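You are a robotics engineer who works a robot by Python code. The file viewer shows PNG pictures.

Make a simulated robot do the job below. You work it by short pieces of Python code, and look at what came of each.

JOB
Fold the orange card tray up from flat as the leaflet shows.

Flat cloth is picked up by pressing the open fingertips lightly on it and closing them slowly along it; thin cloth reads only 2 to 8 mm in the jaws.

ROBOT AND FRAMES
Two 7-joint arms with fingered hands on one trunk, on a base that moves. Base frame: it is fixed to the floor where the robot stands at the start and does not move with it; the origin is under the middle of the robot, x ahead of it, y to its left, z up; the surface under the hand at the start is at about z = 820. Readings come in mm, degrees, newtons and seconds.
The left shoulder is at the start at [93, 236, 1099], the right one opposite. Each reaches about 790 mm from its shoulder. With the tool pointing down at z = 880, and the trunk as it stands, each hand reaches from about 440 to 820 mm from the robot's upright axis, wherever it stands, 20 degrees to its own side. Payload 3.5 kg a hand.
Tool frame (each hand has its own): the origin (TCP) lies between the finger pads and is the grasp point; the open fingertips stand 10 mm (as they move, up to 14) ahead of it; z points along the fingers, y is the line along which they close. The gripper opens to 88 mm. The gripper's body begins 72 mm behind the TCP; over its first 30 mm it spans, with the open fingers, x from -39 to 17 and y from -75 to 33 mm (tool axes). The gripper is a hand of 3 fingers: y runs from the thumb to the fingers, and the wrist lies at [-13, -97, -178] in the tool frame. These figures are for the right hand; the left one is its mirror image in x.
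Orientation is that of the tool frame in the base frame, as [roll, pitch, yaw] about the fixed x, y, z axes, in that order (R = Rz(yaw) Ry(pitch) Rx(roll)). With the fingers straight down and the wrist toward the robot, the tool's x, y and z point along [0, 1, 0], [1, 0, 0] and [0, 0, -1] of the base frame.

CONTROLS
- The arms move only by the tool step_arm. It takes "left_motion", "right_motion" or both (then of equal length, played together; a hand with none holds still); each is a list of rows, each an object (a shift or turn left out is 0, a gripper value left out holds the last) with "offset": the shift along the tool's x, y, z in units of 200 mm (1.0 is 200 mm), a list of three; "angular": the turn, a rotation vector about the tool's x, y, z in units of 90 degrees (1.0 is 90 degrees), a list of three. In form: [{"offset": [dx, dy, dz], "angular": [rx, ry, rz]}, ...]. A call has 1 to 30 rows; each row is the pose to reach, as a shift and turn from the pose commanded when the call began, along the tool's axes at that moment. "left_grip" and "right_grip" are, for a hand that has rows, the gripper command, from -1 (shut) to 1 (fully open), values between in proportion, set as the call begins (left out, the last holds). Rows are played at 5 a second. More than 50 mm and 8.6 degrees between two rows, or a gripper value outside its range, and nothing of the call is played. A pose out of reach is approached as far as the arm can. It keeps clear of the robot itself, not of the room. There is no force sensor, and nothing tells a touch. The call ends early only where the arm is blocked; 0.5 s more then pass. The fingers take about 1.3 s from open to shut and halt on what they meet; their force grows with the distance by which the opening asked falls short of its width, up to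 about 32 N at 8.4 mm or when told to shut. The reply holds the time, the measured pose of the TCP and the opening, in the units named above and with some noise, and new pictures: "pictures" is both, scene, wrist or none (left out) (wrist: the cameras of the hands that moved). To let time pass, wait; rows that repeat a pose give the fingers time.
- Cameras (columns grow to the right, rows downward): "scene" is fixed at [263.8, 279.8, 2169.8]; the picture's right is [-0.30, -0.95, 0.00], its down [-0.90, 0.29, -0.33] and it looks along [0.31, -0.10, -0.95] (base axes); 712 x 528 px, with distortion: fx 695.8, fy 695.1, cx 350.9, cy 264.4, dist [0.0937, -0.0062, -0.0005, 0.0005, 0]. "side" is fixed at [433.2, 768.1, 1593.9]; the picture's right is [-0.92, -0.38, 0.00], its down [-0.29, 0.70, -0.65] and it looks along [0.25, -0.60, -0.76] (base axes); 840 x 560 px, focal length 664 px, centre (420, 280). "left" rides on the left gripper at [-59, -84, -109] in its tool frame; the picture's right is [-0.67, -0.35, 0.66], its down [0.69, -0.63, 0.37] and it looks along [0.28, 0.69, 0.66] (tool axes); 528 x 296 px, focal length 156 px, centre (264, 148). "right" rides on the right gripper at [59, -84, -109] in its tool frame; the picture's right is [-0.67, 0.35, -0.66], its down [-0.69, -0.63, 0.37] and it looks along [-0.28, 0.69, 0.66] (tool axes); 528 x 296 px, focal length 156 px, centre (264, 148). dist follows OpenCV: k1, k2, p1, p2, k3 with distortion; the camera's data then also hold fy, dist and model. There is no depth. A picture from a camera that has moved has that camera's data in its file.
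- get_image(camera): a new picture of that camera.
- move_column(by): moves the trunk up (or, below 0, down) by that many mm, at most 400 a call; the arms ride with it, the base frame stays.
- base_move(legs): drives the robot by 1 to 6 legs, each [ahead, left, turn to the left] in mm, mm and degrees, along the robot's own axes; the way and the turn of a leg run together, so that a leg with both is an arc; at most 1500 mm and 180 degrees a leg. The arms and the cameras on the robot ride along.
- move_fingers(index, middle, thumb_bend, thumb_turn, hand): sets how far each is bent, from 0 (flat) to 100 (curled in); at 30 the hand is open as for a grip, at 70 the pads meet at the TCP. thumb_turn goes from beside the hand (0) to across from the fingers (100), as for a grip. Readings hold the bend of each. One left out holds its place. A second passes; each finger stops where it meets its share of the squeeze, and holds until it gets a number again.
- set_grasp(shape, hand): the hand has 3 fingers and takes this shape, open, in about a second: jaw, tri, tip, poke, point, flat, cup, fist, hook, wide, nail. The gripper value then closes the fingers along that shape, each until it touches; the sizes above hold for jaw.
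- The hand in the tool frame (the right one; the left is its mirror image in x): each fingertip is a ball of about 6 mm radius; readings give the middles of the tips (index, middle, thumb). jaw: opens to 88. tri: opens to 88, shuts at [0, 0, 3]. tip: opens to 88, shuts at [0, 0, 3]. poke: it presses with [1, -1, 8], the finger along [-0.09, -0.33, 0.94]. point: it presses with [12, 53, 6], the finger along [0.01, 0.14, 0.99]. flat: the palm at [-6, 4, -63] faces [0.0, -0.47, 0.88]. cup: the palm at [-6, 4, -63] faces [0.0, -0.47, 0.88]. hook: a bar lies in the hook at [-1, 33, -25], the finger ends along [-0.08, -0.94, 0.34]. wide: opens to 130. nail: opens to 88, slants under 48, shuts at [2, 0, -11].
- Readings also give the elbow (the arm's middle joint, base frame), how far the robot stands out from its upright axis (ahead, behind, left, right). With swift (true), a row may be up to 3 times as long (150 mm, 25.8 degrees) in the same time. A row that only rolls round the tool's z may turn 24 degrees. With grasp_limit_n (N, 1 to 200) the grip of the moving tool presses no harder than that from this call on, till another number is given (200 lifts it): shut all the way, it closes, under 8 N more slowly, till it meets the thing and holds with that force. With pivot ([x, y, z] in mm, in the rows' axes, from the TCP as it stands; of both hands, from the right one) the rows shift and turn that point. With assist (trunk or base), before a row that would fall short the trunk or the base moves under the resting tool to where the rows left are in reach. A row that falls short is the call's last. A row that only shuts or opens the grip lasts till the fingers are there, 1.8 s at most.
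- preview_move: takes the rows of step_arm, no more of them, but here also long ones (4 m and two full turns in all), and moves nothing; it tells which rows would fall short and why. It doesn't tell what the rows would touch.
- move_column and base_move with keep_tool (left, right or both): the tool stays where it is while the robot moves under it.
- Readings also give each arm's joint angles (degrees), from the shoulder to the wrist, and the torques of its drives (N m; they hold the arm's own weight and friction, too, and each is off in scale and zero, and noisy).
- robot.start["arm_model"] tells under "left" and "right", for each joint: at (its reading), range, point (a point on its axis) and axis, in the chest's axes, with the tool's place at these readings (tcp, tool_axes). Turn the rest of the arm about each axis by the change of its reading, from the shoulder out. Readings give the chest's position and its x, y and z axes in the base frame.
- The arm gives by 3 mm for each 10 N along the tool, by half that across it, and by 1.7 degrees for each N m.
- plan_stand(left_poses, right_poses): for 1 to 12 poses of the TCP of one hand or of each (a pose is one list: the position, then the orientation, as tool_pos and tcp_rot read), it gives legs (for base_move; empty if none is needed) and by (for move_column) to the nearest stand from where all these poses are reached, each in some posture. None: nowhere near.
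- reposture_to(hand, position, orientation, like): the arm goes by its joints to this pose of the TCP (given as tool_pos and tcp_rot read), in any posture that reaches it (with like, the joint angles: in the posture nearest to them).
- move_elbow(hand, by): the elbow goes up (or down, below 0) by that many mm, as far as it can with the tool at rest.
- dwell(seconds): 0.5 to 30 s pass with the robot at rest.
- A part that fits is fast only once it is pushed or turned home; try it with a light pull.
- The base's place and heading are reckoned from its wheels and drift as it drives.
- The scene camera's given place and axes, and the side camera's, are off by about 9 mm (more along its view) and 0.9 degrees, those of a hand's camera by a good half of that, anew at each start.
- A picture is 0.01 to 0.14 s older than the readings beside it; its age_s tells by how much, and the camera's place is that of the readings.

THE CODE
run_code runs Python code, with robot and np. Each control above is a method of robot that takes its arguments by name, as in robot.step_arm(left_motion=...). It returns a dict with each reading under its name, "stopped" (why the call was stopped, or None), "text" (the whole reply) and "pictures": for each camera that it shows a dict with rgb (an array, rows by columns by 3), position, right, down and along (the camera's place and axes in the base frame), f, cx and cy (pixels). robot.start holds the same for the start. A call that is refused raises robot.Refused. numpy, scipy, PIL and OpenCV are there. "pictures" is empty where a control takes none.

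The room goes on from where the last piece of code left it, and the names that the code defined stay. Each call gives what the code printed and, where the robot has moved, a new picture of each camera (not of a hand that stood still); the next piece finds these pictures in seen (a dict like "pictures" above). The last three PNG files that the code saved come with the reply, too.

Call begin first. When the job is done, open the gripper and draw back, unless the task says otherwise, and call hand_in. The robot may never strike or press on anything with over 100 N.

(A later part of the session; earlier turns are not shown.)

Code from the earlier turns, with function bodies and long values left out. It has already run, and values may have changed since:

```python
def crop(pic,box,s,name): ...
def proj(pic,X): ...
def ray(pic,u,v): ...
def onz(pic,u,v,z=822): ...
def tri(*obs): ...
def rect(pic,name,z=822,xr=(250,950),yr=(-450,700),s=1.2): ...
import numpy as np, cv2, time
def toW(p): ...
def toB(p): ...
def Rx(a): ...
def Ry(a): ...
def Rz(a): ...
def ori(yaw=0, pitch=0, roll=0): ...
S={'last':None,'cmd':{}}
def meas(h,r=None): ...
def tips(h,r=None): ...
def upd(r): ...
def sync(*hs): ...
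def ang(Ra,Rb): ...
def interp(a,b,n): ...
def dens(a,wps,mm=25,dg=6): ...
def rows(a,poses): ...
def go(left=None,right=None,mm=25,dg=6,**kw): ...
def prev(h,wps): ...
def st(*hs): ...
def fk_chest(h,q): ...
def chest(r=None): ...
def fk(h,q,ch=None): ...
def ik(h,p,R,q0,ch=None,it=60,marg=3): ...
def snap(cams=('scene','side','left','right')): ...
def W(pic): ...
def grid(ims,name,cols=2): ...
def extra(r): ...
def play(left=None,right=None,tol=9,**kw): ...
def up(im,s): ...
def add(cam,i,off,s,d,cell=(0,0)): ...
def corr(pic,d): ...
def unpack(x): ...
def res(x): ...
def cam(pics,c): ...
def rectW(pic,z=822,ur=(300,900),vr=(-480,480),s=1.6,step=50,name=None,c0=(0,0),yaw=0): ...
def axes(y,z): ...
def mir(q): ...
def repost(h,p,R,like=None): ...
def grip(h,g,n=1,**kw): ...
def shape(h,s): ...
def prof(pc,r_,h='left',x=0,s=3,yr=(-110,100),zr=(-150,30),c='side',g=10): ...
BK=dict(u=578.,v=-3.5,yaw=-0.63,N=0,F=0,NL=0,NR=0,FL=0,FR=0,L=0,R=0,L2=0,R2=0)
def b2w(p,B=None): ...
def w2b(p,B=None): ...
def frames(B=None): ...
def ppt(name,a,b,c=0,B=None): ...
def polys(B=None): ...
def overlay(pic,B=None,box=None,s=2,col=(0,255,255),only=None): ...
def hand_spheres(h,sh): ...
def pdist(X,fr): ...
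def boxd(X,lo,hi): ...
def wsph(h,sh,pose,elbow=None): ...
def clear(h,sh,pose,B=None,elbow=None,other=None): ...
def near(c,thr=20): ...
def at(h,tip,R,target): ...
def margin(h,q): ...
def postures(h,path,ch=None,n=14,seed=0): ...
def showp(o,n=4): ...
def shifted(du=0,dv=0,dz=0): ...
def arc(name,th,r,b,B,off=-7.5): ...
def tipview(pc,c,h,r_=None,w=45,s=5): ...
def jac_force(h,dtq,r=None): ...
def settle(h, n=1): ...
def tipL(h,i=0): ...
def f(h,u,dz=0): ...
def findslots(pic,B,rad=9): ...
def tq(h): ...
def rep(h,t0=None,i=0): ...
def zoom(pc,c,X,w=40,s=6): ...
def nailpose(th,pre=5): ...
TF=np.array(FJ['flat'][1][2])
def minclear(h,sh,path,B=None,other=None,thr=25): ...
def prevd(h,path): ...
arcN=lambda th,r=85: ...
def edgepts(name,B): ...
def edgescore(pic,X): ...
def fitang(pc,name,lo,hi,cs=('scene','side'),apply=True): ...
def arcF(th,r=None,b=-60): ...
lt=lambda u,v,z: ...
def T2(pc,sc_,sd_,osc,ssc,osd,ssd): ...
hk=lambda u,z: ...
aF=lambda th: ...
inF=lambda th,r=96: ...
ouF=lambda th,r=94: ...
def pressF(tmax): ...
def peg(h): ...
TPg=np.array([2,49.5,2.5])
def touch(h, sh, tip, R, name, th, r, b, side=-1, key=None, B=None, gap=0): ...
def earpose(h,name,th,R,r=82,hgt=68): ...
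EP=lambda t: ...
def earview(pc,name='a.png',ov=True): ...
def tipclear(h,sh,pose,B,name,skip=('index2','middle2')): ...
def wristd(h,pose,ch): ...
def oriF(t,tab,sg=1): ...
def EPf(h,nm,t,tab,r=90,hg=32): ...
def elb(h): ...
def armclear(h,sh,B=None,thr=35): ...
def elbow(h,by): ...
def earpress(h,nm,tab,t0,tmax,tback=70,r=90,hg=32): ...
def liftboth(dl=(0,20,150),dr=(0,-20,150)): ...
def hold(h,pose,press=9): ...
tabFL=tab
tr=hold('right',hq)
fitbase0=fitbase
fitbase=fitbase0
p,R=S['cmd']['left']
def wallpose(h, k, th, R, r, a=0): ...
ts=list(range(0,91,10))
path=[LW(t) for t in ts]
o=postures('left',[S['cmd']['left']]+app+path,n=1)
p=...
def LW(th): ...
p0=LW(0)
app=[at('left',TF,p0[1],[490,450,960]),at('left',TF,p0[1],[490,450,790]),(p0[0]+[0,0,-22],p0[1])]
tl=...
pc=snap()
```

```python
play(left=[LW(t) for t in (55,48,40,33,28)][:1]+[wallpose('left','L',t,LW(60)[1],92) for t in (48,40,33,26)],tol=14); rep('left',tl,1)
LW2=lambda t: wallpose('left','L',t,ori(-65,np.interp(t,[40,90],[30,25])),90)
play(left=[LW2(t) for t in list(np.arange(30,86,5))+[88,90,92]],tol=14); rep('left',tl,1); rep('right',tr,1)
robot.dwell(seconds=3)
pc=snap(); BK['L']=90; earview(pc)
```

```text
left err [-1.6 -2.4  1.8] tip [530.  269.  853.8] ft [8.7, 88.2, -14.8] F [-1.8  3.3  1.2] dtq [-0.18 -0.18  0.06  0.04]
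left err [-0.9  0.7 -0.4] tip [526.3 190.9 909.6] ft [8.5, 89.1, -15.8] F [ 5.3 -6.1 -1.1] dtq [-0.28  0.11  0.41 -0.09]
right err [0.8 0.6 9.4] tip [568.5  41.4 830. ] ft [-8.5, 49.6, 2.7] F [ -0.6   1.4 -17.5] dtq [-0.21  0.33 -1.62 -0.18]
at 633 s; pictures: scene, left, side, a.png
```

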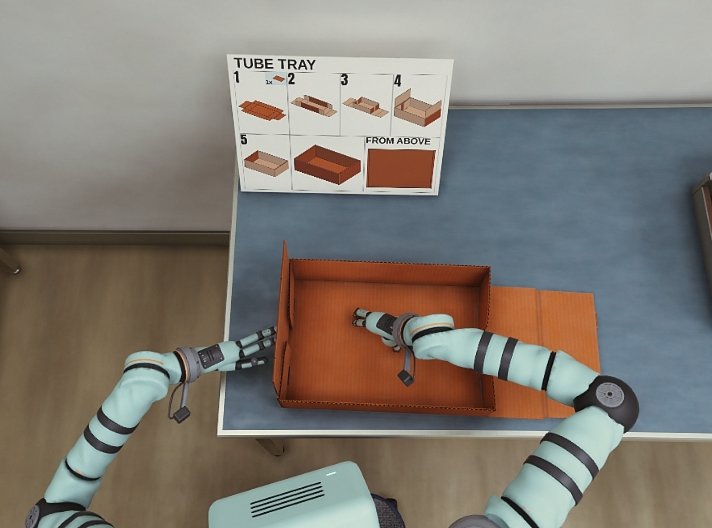

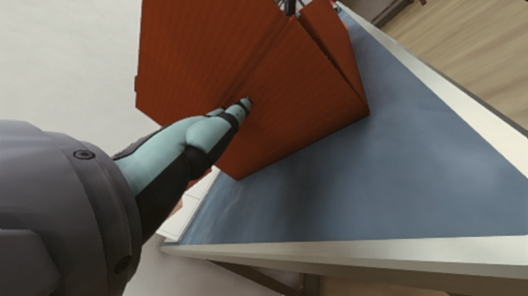

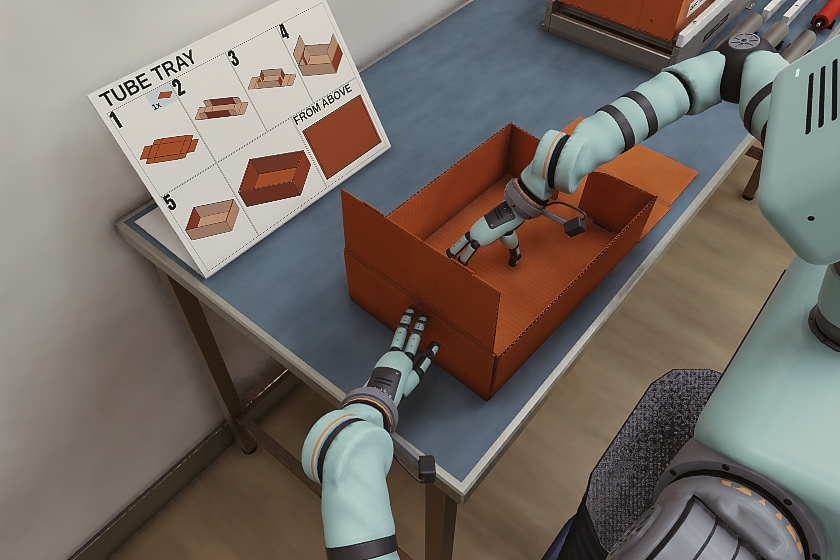

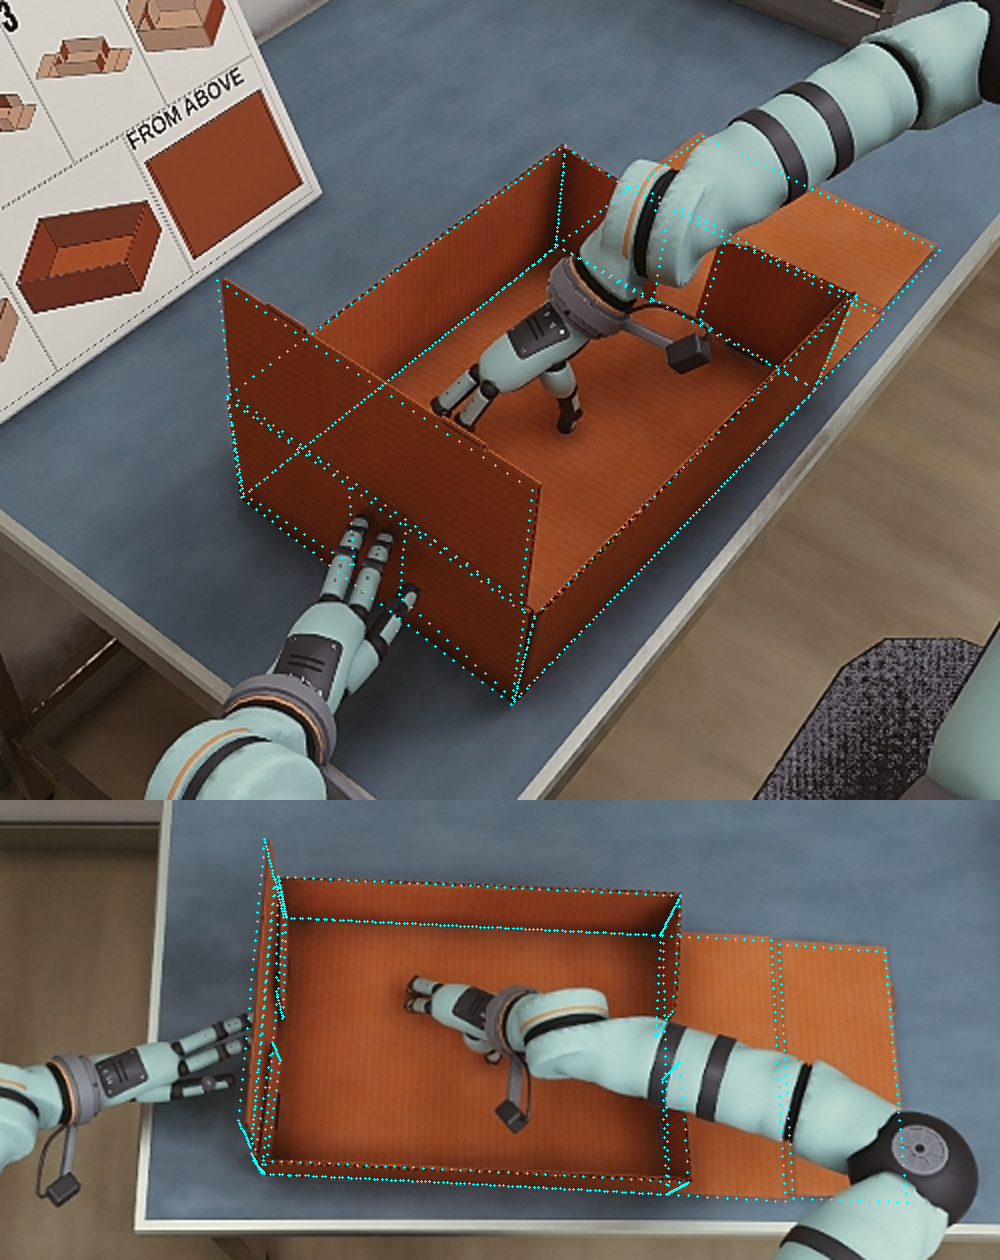

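```python
robot.dwell(seconds=12)
play(left=[LW2(t) for t in np.arange(86,44,-5)],tol=14)
p,R=S['cmd']['left']; go(left=[(p+[-10,90,10],R),(p+[-30,130,130],R)],mm=22)
pc=snap()
def fitend(pc,k,lo,hi,lo2,hi2,cs=('scene','side')):
    pass
crop(pc['side'],(250,150,550,450),3.5,'b.png')
BK['L']=68; earview(pc)
```

```text
at 655 s; pictures: scene, left, side, b.png, a.png
```

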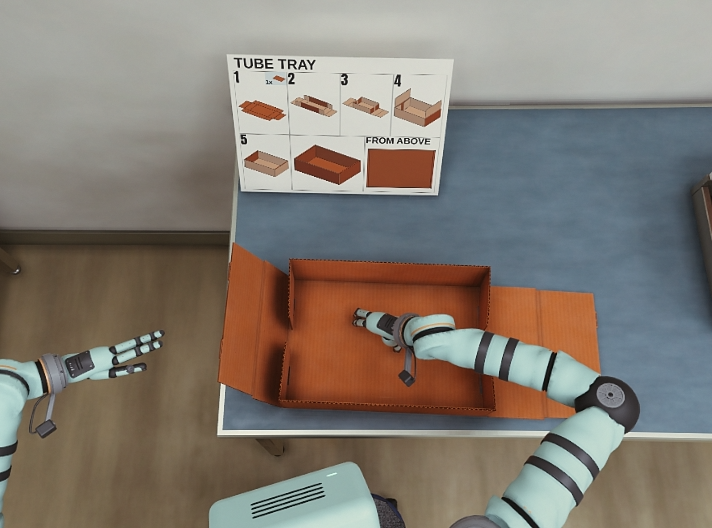

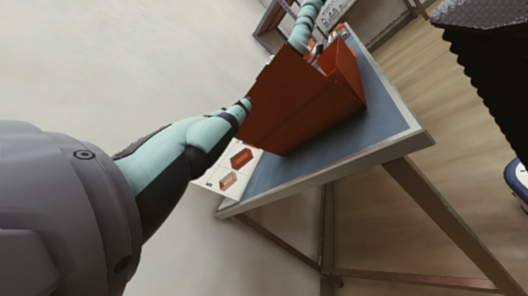

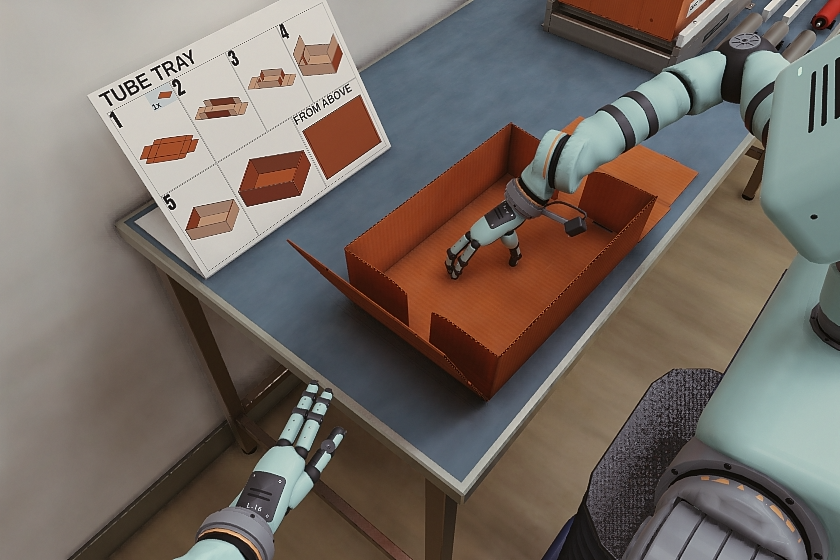

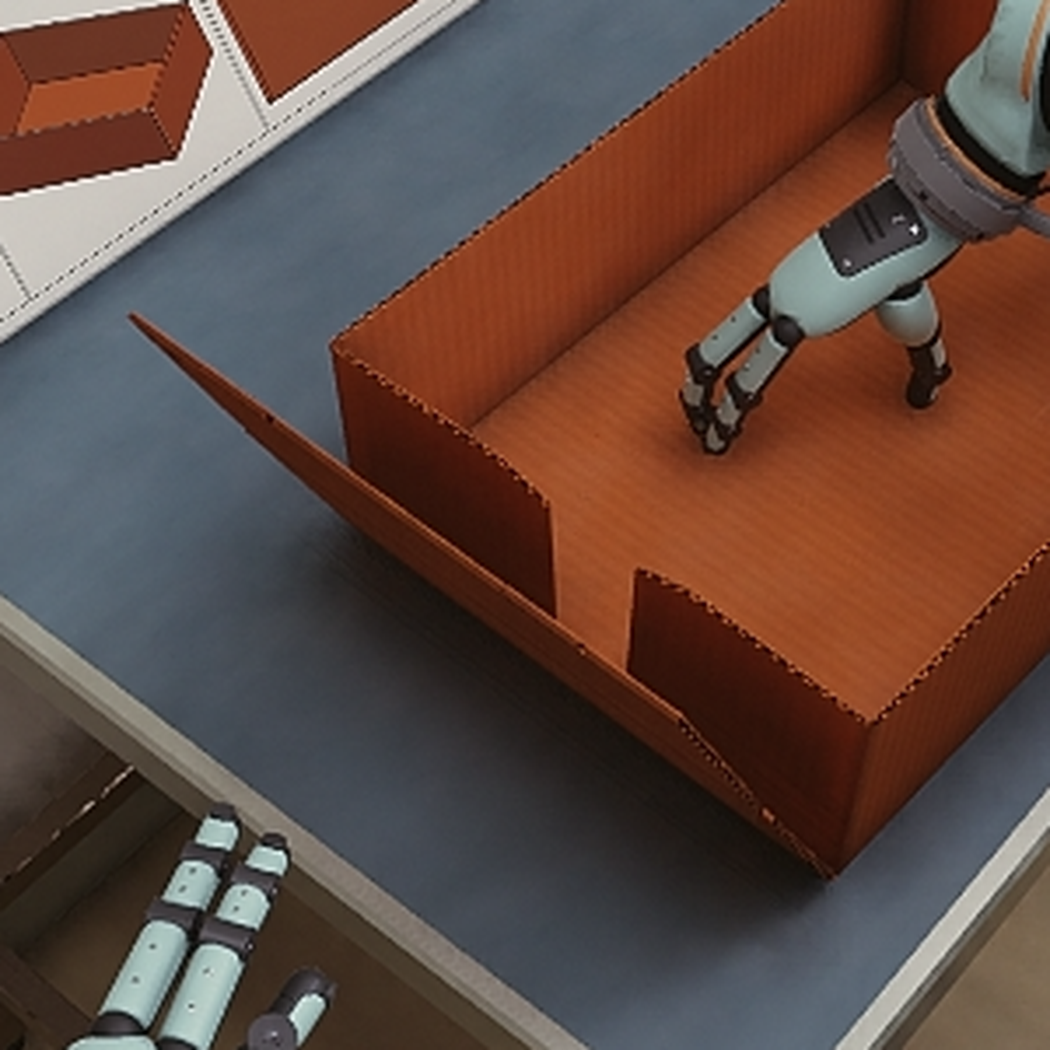

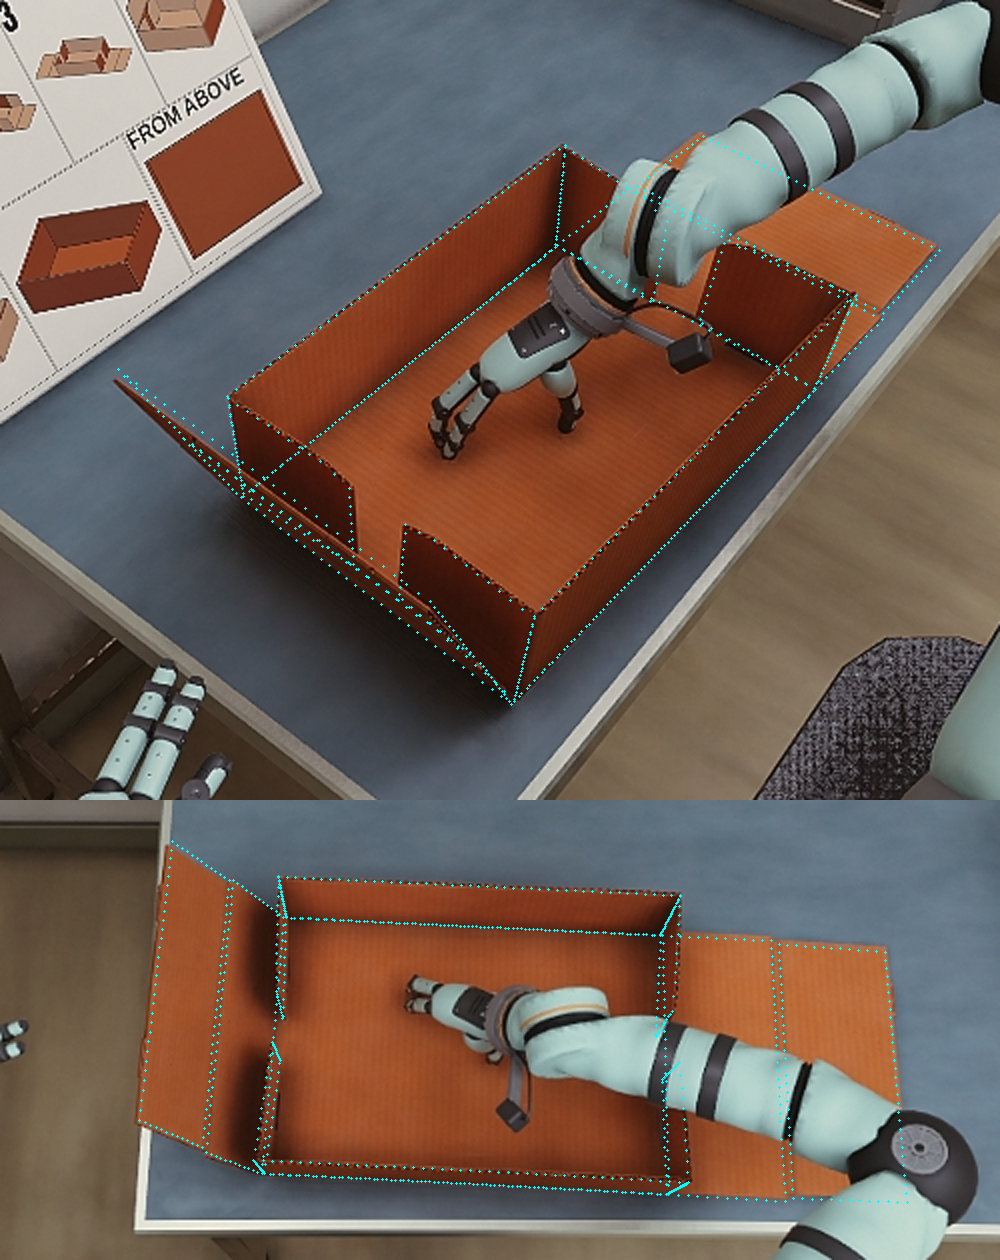

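```python
BK['L']=66
p,R=S['cmd']['right']; go(right=(p+[0,0,25],R),mm=10,tol=14); go(right=[(p+[0,-20,150],R),(np.array([600,-90,990]),ori(10,-10))],mm=25)
peg('right')
Rq=ori(-4,-12); pq=touch('right','peg',TPg,Rq,'F',BK['F'],66,-60)
print(pq[0],near(clear('right','peg',pq),30),tipclear('right','peg',pq,BK,'F'))
app=[(pq[0]+[14,0,90],Rq),(pq[0]+[14,0,0],Rq)]
print(minclear('right','peg',dens(S['cmd']['right'],app,10))); print(prevd('right',app+[(pq[0]-[60,0,0],Rq)]))
```

```text
[[5.4, 49.0, 2.0], [-9.2, 49.7, 3.1], [88.2, -30.1, -56.2]]
[609.5929053  -71.50077575 898.94666887] {'F': (0.1, 'index0')} (0.1, 'F', 'index0')
{'F': (13.7, 'index0')}
every row is in reach
at 668 s; pictures: scene, right, side
```

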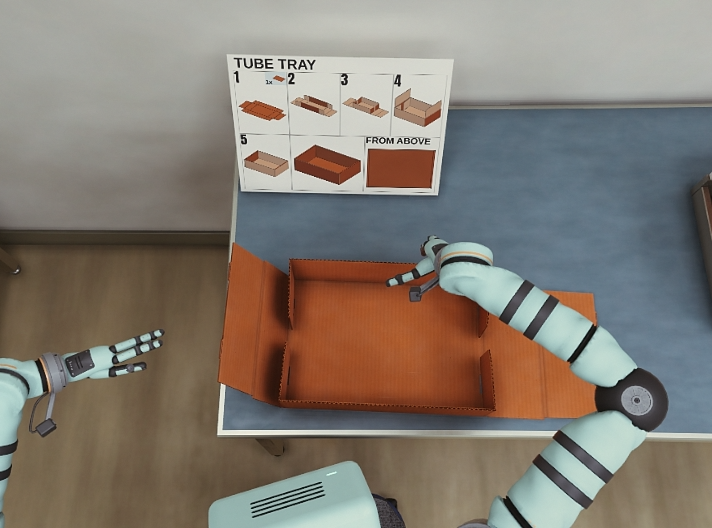

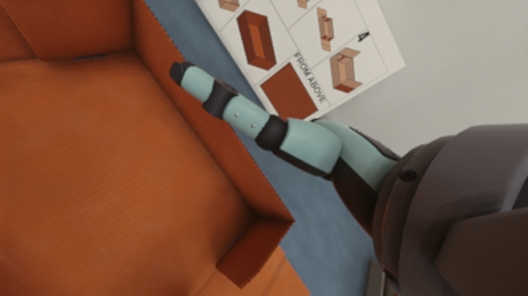

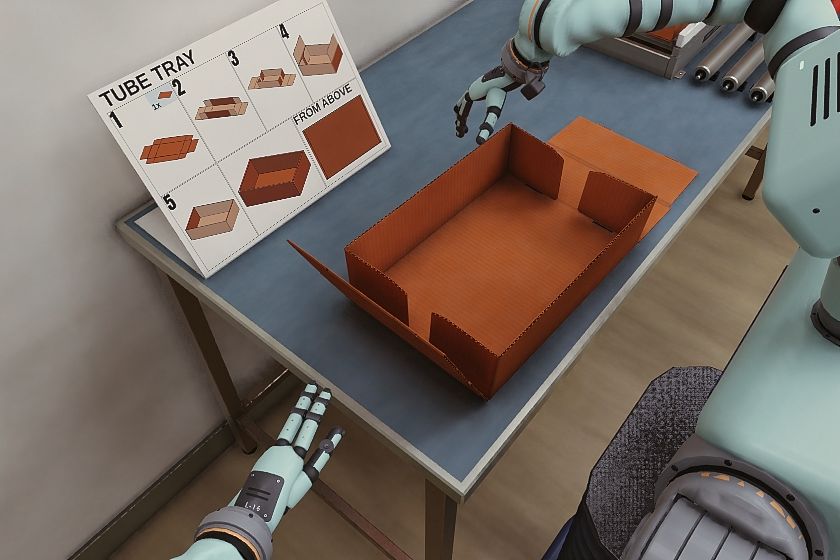

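```python
Rq=ori(-4,-28); pq=touch('right','peg',TPg,Rq,'F',BK['F'],60,-55)
print(pq[0],near(clear('right','peg',pq),30),tipclear('right','peg',pq,BK,'F'))
app=[(pq[0]+[14,0,90],Rq),(pq[0]+[14,0,0],Rq)]
print(minclear('right','peg',dens(S['cmd']['right'],app,10))); tx=prevd('right',app+[(pq[0]-[60,0,0],Rq)]); print(tx)
if tx.startswith('every'):
    go(right=app,mm=20); go(right=(pq[0]+[-35,0,0],Rq),mm=4)
    pc=snap(); BK.update(u=BK['u']-30); earview(pc)
```

```text
[608.62503548 -66.47915158 905.82766684] {'F': (-0.0, 'index2')} (3.1, 'F', 'index1')
{'F': (12.9, 'index2')}
every row is in reach
at 673 s; pictures: scene, right, side, a.png
```

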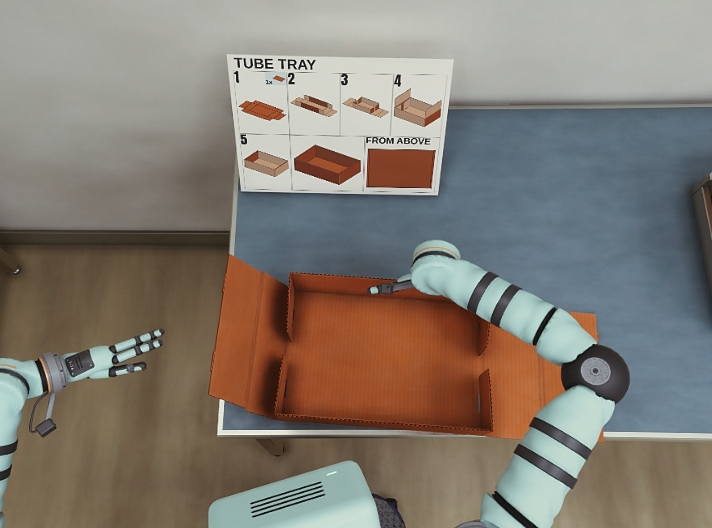

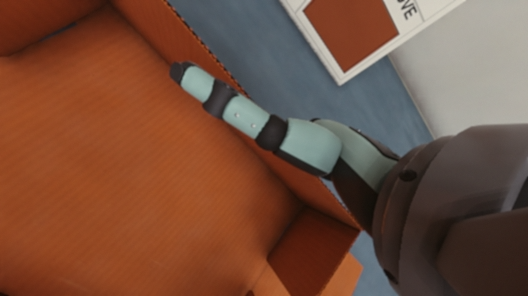

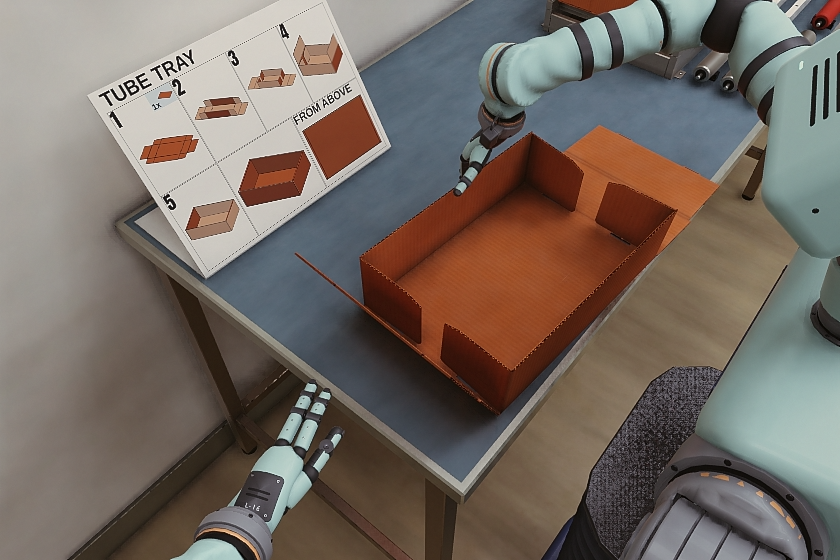

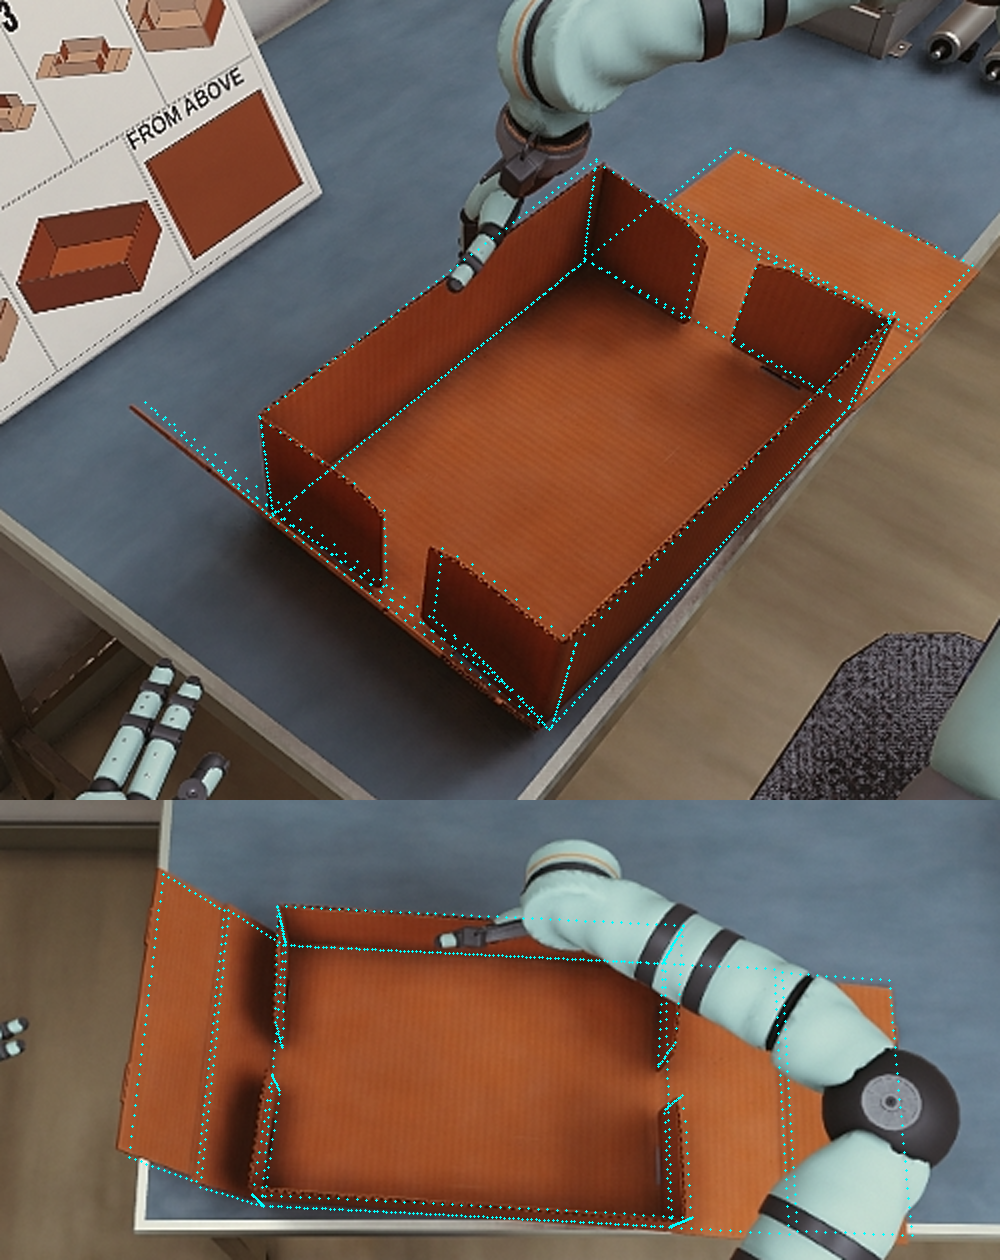

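```python
go(right=(pq[0]+[-60,0,0],Rq),mm=4)
go(right=[(pq[0]+[-48,0,0],Rq),(pq[0]+[-48,0,100],Rq),(np.array([560,-330,1020]),ori(30,5))],mm=22)
pc=snap()
from scipy.optimize import minimize
from scipy.ndimage import map_coordinates
def dotmap(pic,sig):
    rgb=pic['rgb'].astype(np.float32); r=rgb[...,0]
    om=((rgb[...,0]>1.45*rgb[...,1])&(rgb[...,0]>1.7*rgb[...,2])).astype(np.float32); om=cv2.dilate(om,np.ones((3,3)))
    g=cv2.GaussianBlur(r,(0,0),0.6); xx=cv2.Sobel(g,-1,2,0);yy=cv2.Sobel(g,-1,0,2);xy=cv2.Sobel(g,-1,1,1)
    e=np.sqrt(np.abs(xx*yy-xy*xy))*om
    return cv2.GaussianBlur(np.clip(e,0,60),(0,0),sig)
def topedges(B,names):
    out=[]
    for n in names:
        if n in('N','F'): out.append(np.linspace(ppt(n,108,-188,0,B),ppt(n,108,188,0,B),90))
        elif n in('NL','NR','FL','FR'): out.append(np.linspace(ppt(n,3,105.7,0,B),ppt(n,84,99,0,B),30))
        else:
            w=126.5 if n.endswith('2') else 130
            for s_ in(-1,1): out.append(np.linspace(ppt(n,4,s_*w,0,B),ppt(n,102,s_*(w-2.5*n.endswith('2')),0,B),30))
    return np.concatenate(out)
def fitpose(pc,free=('u','v','yaw'),names=('N','F','NL','NR','FL','FR'),cs=('scene','side'),sigs=(5,2.5,1.2),apply=True):
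    B=dict(BK); sc_=np.array([0.3 if k=='yaw' else 1 for k in free])
    for sig in sigs:
        M={c:(cam(pc,c),dotmap(pc[c],sig)) for c in cs}; x0=np.array([B[k] for k in free],float)
        def cost(x):
            X=topedges(dict(B,**dict(zip(free,x0+x*sc_))),names)
            return -sum(np.sqrt(map_coordinates(m,proj(p,X)[:,::-1].T,order=1)+1).mean() for p,m in M.values())
        n=len(free); s=minimize(cost,np.zeros(n),method='Nelder-Mead',options=dict(initial_simplex=np.r_[np.zeros((1,n)),np.eye(n)*sig*1.2],xatol=0.05,fatol=1e-4,maxfev=120*n))
        B.update(zip(free,x0+s.x*sc_))
    print({k:round(float(B[k]),1) for k in free},round(-s.fun,2))
    if apply: BK.update(B)
BK.update(u=460,v=-3,yaw=-5.5); fitpose(pc); fitpose(pc,('u','v','yaw','N','F'),sigs=(1.2,),apply=False); earview(pc)
```

```text
{'u': 461.8, 'v': -2.6, 'yaw': -6.7} 10.81
{'u': 462.0, 'v': -2.9, 'yaw': -6.7, 'N': 87.9, 'F': 89.9} 11.65
at 679 s; pictures: scene, right, side, a.png
```

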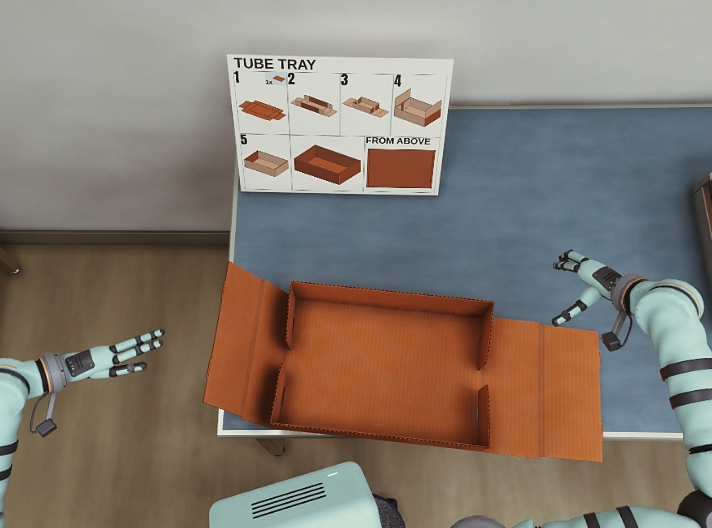

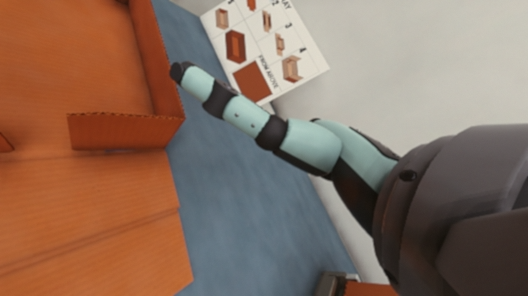

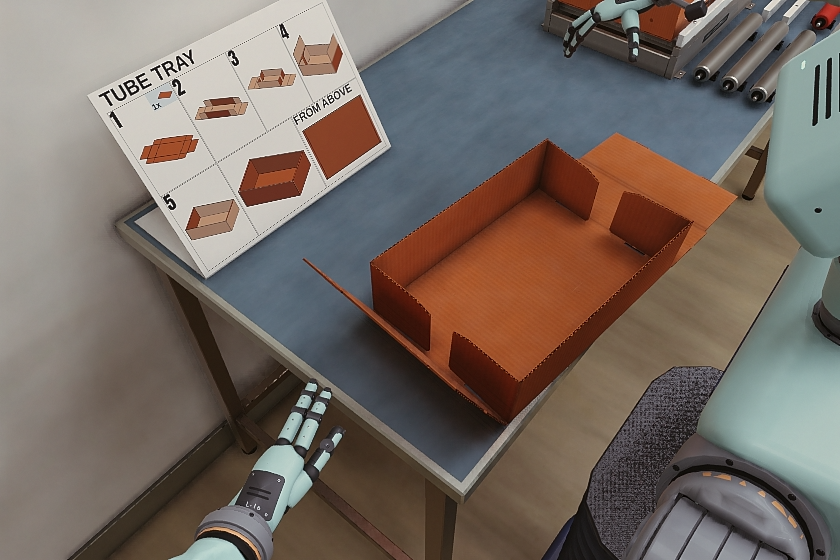

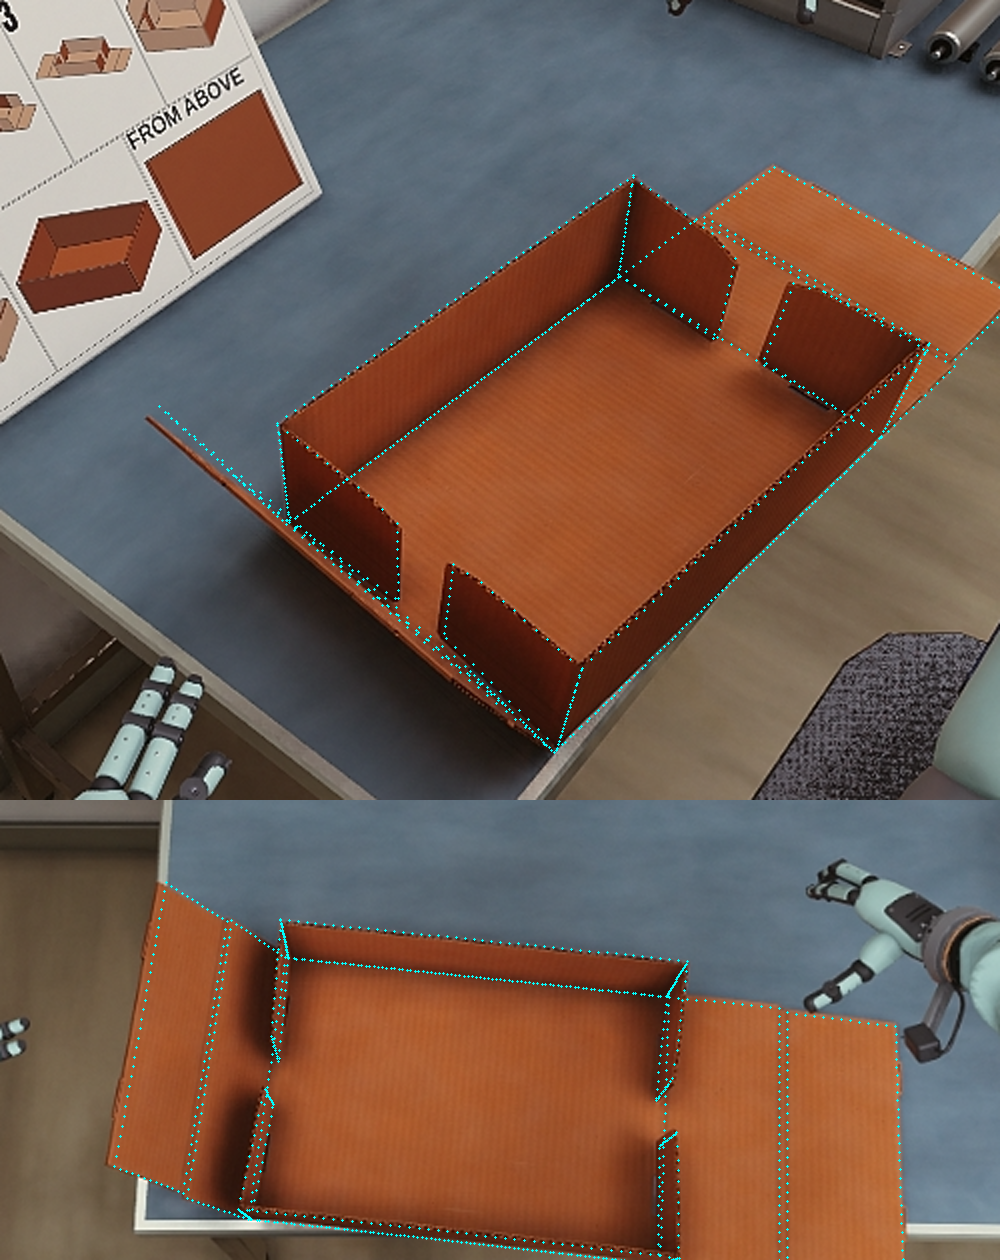

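```python
BK.update(u=462,v=-2.8,N=88,F=89.8,L=63)
go(left=[(np.array([450,470,1060]),ori(-55,20)),(np.array([430,330,1130]),ori(-40,5))],right=(np.array([520,-250,1050]),ori(35,15)),mm=28)
print(armclear('left','flat',thr=80))
shape('left','jaw'); shape('right','flat')
r=upd(robot.base_move(legs=[[-170,0,0],[0,-230,0]])); settle('left'); settle('right'); print(chest()[0]); st()
HL=ori(-45,0); hp=(b2w([25,-35,0])+[0,0,10.5],HL)
o=postures('left',[hp],n=1); showp(o); elL=o[0][2][0]; print(near(clear('left','jaw',hp,elbow=elL),50))
print(minclear('left','jaw',dens(S['cmd']['left'],[(hp[0]+[0,0,130],HL)],10),thr=60))
RW1=lambda th: wallpose('right','R',th,ori(45,np.interp(th,[0,20,60],[42,42,35])),92,-112)
p0=RW1(0); app=[at('right',TF,p0[1],[262,-310,900]),at('right',TF,p0[1],[262,-310,790]),(p0[0]+[0,0,-22],p0[1])]
print(minclear('right','flat',dens(S['cmd']['right'],app,10)))
ts=list(range(0,61,10)); path=[RW1(t) for t in ts]
o=postures('right',[S['cmd']['right']]+app+path,n=1); showp(o)
for t,p in zip(ts,path): print(t,near(clear('right','flat',p,dict(BK,R=t)),20))
print(prevd('right',dens(S['cmd']['right'],app,40,10)+path))
pc=snap(); grid([overlay(cam(pc,'left')),overlay(cam(pc,'right'))],'b.png',1)
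```

```text
{}
[ -99.34443009 -110.35798209 1096.9       ]
left p [ 255.4  101.3 1130.7] err [0. 0. 0.] aerr [ 0. -0. -0.] open 85.9 bend [30.0, 30.0, 32.0, 97.0]
   tips [[290.0, 65.1, 1132.3], [300.2, 75.9, 1132.3], [216.8, 133.0, 1126.0]] q [0.6, 116.4, 46.9, 125.1, 140.5, -69.2, 33.4] tq [4.71, 6.77, 4.28, -3.21, 0.0, 0.31, -0.01]
right p [ 347.5 -475.8 1048.9] err [0. 0. 0.] aerr [-0.  0.  0.] open 0.0 bend [1.0, 0.0, 70.0, 0.0]
   tips [[399.8, -426.6, 1084.7], [419.0, -436.0, 1088.4], [356.6, -427.7, 1098.8]] q [85.0, 117.0, -70.9, 114.0, 143.8, -43.9, -17.9] tq [5.06, 6.19, 4.29, -1.39, 0.19, 0.26, 0.12]
  none
Traceback (most recent call last):
  File "code74", line 8, in <module>
    o=postures('left',[hp],n=1); showp(o); elL=o[0][2][0]; print(near(clear('left','jaw',hp,elbow=elL),50))
                                               ~^^^
IndexError: list index out of range
at 690 s; pictures: scene, right, left, side
```

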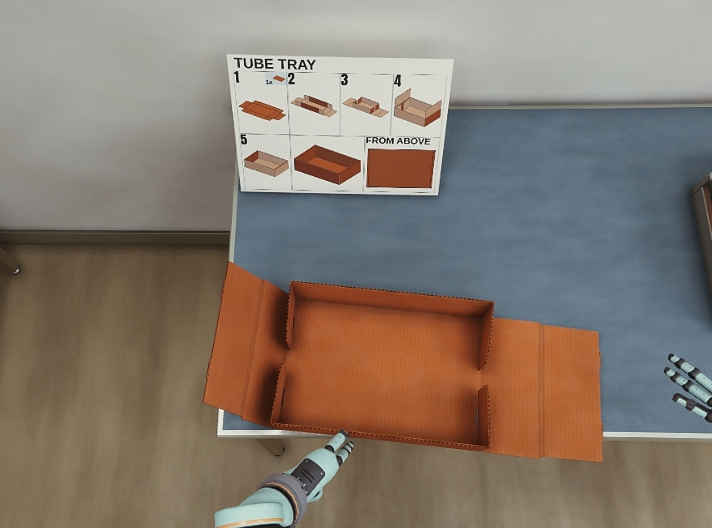

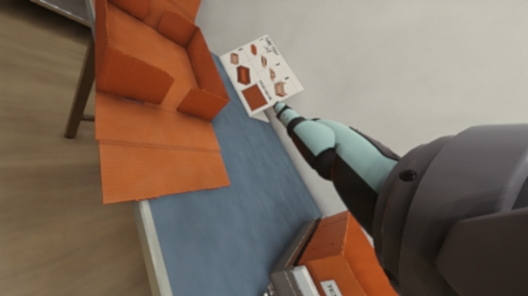

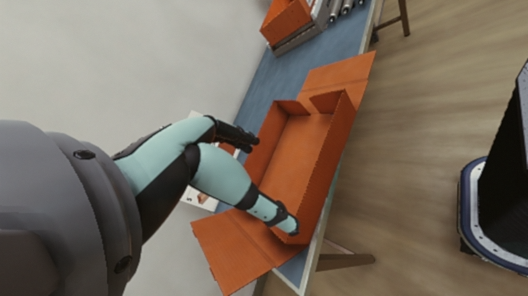

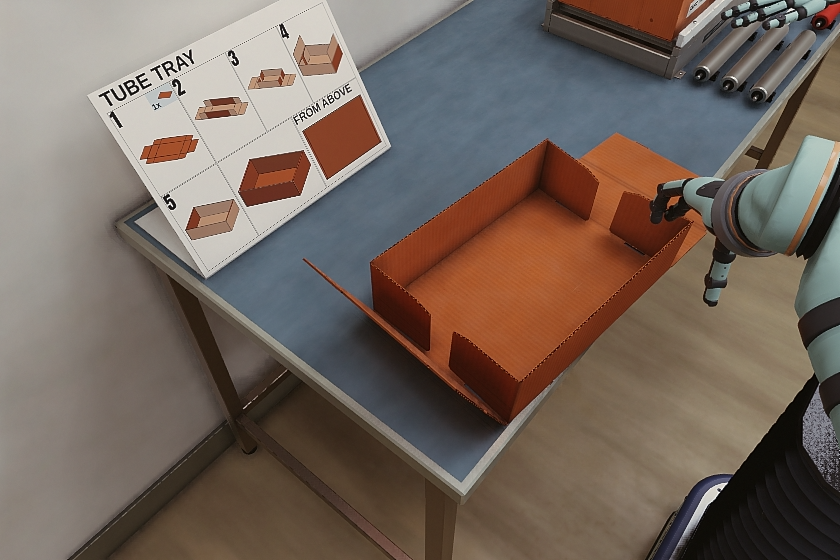

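```python
def follow(h,path,step=True):
    D=dens(S['cmd'][h],path,40,10); o=postures(h,D,n=1); showp(o); return D,o
D,o=follow('left',[(hp[0]+[0,0,130],HL),hp])
if o: print(near(clear('left','jaw',hp,elbow=o[0][2][-1]),50))
print(prevd('left',D),minclear('left','jaw',D[:-4],thr=60))
RW1=lambda th: wallpose('right','R',th,ori(45,np.interp(th,[0,20,60],[42,42,35])),92,-112)
p0=RW1(0); app=[at('right',TF,p0[1],[300,-340,960]),at('right',TF,p0[1],[262,-310,880]),at('right',TF,p0[1],[262,-310,790]),(p0[0]+[0,0,-22],p0[1])]
print(minclear('right','flat',dens(S['cmd']['right'],app,10)))
ts=list(range(0,61,10)); path=[RW1(t) for t in ts]
D,o=follow('right',app+path)
for t,p in zip(ts,path): print(t,near(clear('right','flat',p,dict(BK,R=t)),20))
print(prevd('right',D))
pc=snap(); grid([overlay(cam(pc,'left')),overlay(cam(pc,'right'))],'b.png',1)
```

```text
none
left hand would fall short: row 6, 7, 8, 9, 10, 11, 12 (row 6: joint 2 at its end (1 is at the shoulder); short by 36.0 mm and 1.0 degrees; another posture of the arm reaches the last pose; with assist the robot looks for a place from which the rows are in reach) {}
{'R': (22.1, 'middle2'), 'R2': (23.0, 'middle1'), 'table': (17.7, 'middle2')}
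  none
0 {'R': (0.1, 'middle2'), 'R2': (1.4, 'middle1'), 'table': (17.7, 'middle2')}
10 {'R': (0.1, 'middle2'), 'R2': (5.2, 'middle1'), 'table': (19.7, 'middle2')}
20 {'R': (0.1, 'middle2'), 'R2': (8.7, 'middle1')}
30 {'R': (0.1, 'middle2'), 'R2': (11.4, 'middle1')}
40 {'R': (-0.2, 'index2'), 'R2': (13.7, 'middle1')}
50 {'R': (-1.0, 'index2'), 'R2': (15.6, 'middle1')}
60 {'R': (-1.7, 'index2'), 'R2': (16.9, 'middle2')}
right hand would fall short: row 5, 6, 7, 8, 9, 10, 11, 12, 13, 14, 15, 16, 17, 18, 19, 20, 21 (row 5: joint 3, 5 at its end (1 is at the shoulder); short by 33.0 mm and 5.0 degrees; another posture of the arm reaches the last pose; with assist the robot looks for a place from which the rows are in reach)
at 690 s; pictures: scene, side, b.png
```

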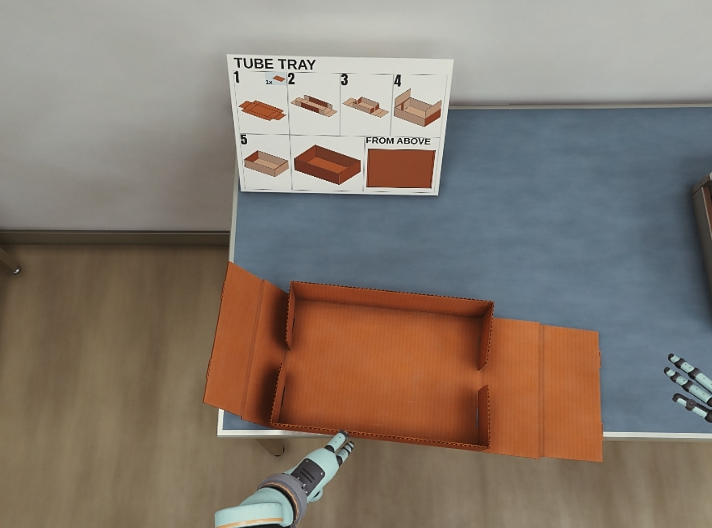

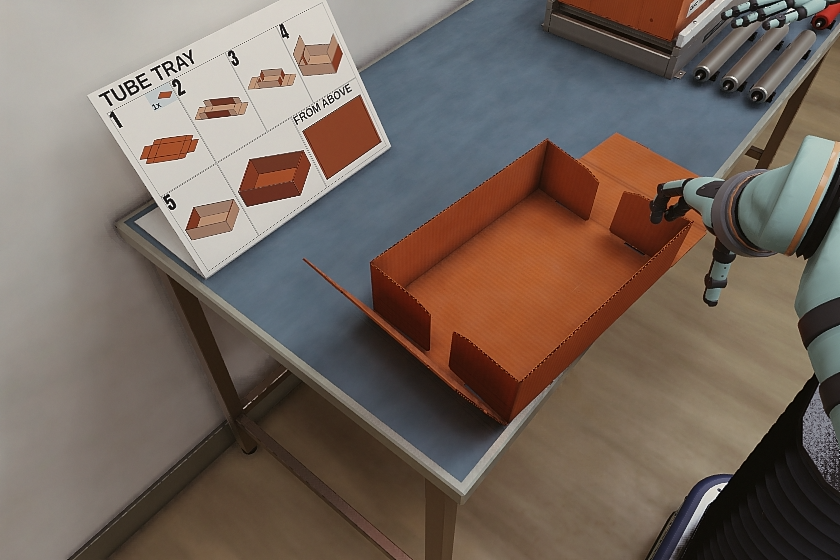

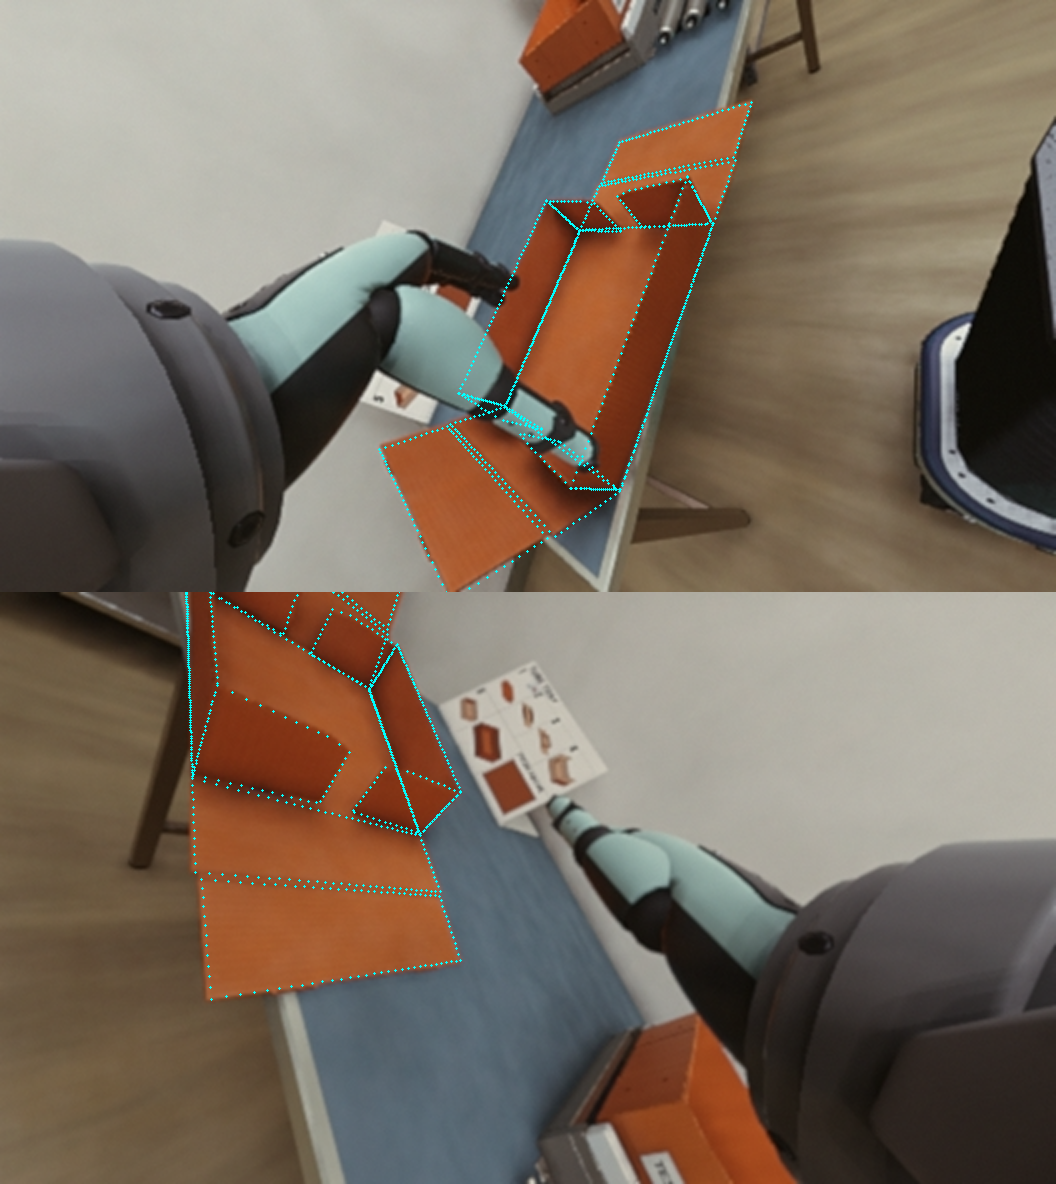

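```python
def jsweep(h,q1,sh,n=15):
    q0=np.array(S['last'][h+'_joint angles']); out={}; zmin=1e9
    for t in np.linspace(0,1,n):
        p,R,pts,_=fk(h,q0*(1-t)+q1*t); zmin=min(zmin,p[2])
        for k,v in clear(h,sh,(p,R),elbow=pts[3]).items():
            if v[0]<90 and (k not in out or v[0]<out[k][0]): out[k]=v
    return out,round(zmin)
pl0=(np.array([330,60,1100.]),HL); qL,e,pts=ik('left',*pl0,[70,65,-35,115,95,-95,35]); print(qL.round(),e,pts[3].round(),jsweep('left',qL,'jaw'))
o=postures('right',dens(app[0],app[1:]+path,40,10),n=14); showp(o,6)
```

```text
[ 82.  74. -31. 117. 127. -99.  50.] 0.18470088178818167 [ 148.  358. 1139.] ({}, 1100)
  k 7 marg 9 q0 [-14, 31, 19, 132, 110, -59, -37] q1 [-3, 22, 2, 135, 78, -63, -16] elb [-162, -512, 853] [-109, -467, 814]
  k 1 marg 9 q0 [-22, 77, -1, 132, 5, 13, 46] q1 [11, 72, -32, 135, 10, -17, 54] elb [-115, -644, 1031] [-24, -631, 979]
  k 8 marg 8 q0 [3, -2, 39, 133, 115, -108, -20] q1 [4, -14, 22, 135, 88, -105, -22] elb [-87, -358, 788] [-77, -291, 794]
  k 2 marg 8 q0 [-22, 68, 3, 132, -42, 16, 89] q1 [24, 81, -50, 136, -27, -21, 98] elb [-136, -630, 994] [12, -639, 1026]
  k 9 marg 8 q0 [76, 104, -119, 134, 63, 47, -25] q1 [83, 84, -120, 136, 105, 46, -59] elb [5, -641, 1157] [104, -611, 1122]
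  k 5 marg 7 q0 [-20, 57, 8, 132, 122, -27, -57] q1 [37, 85, -65, 137, 127, 26, -77] elb [-155, -604, 948] [34, -638, 1053]
at 690 s; pictures: none, as the robot has not moved
```

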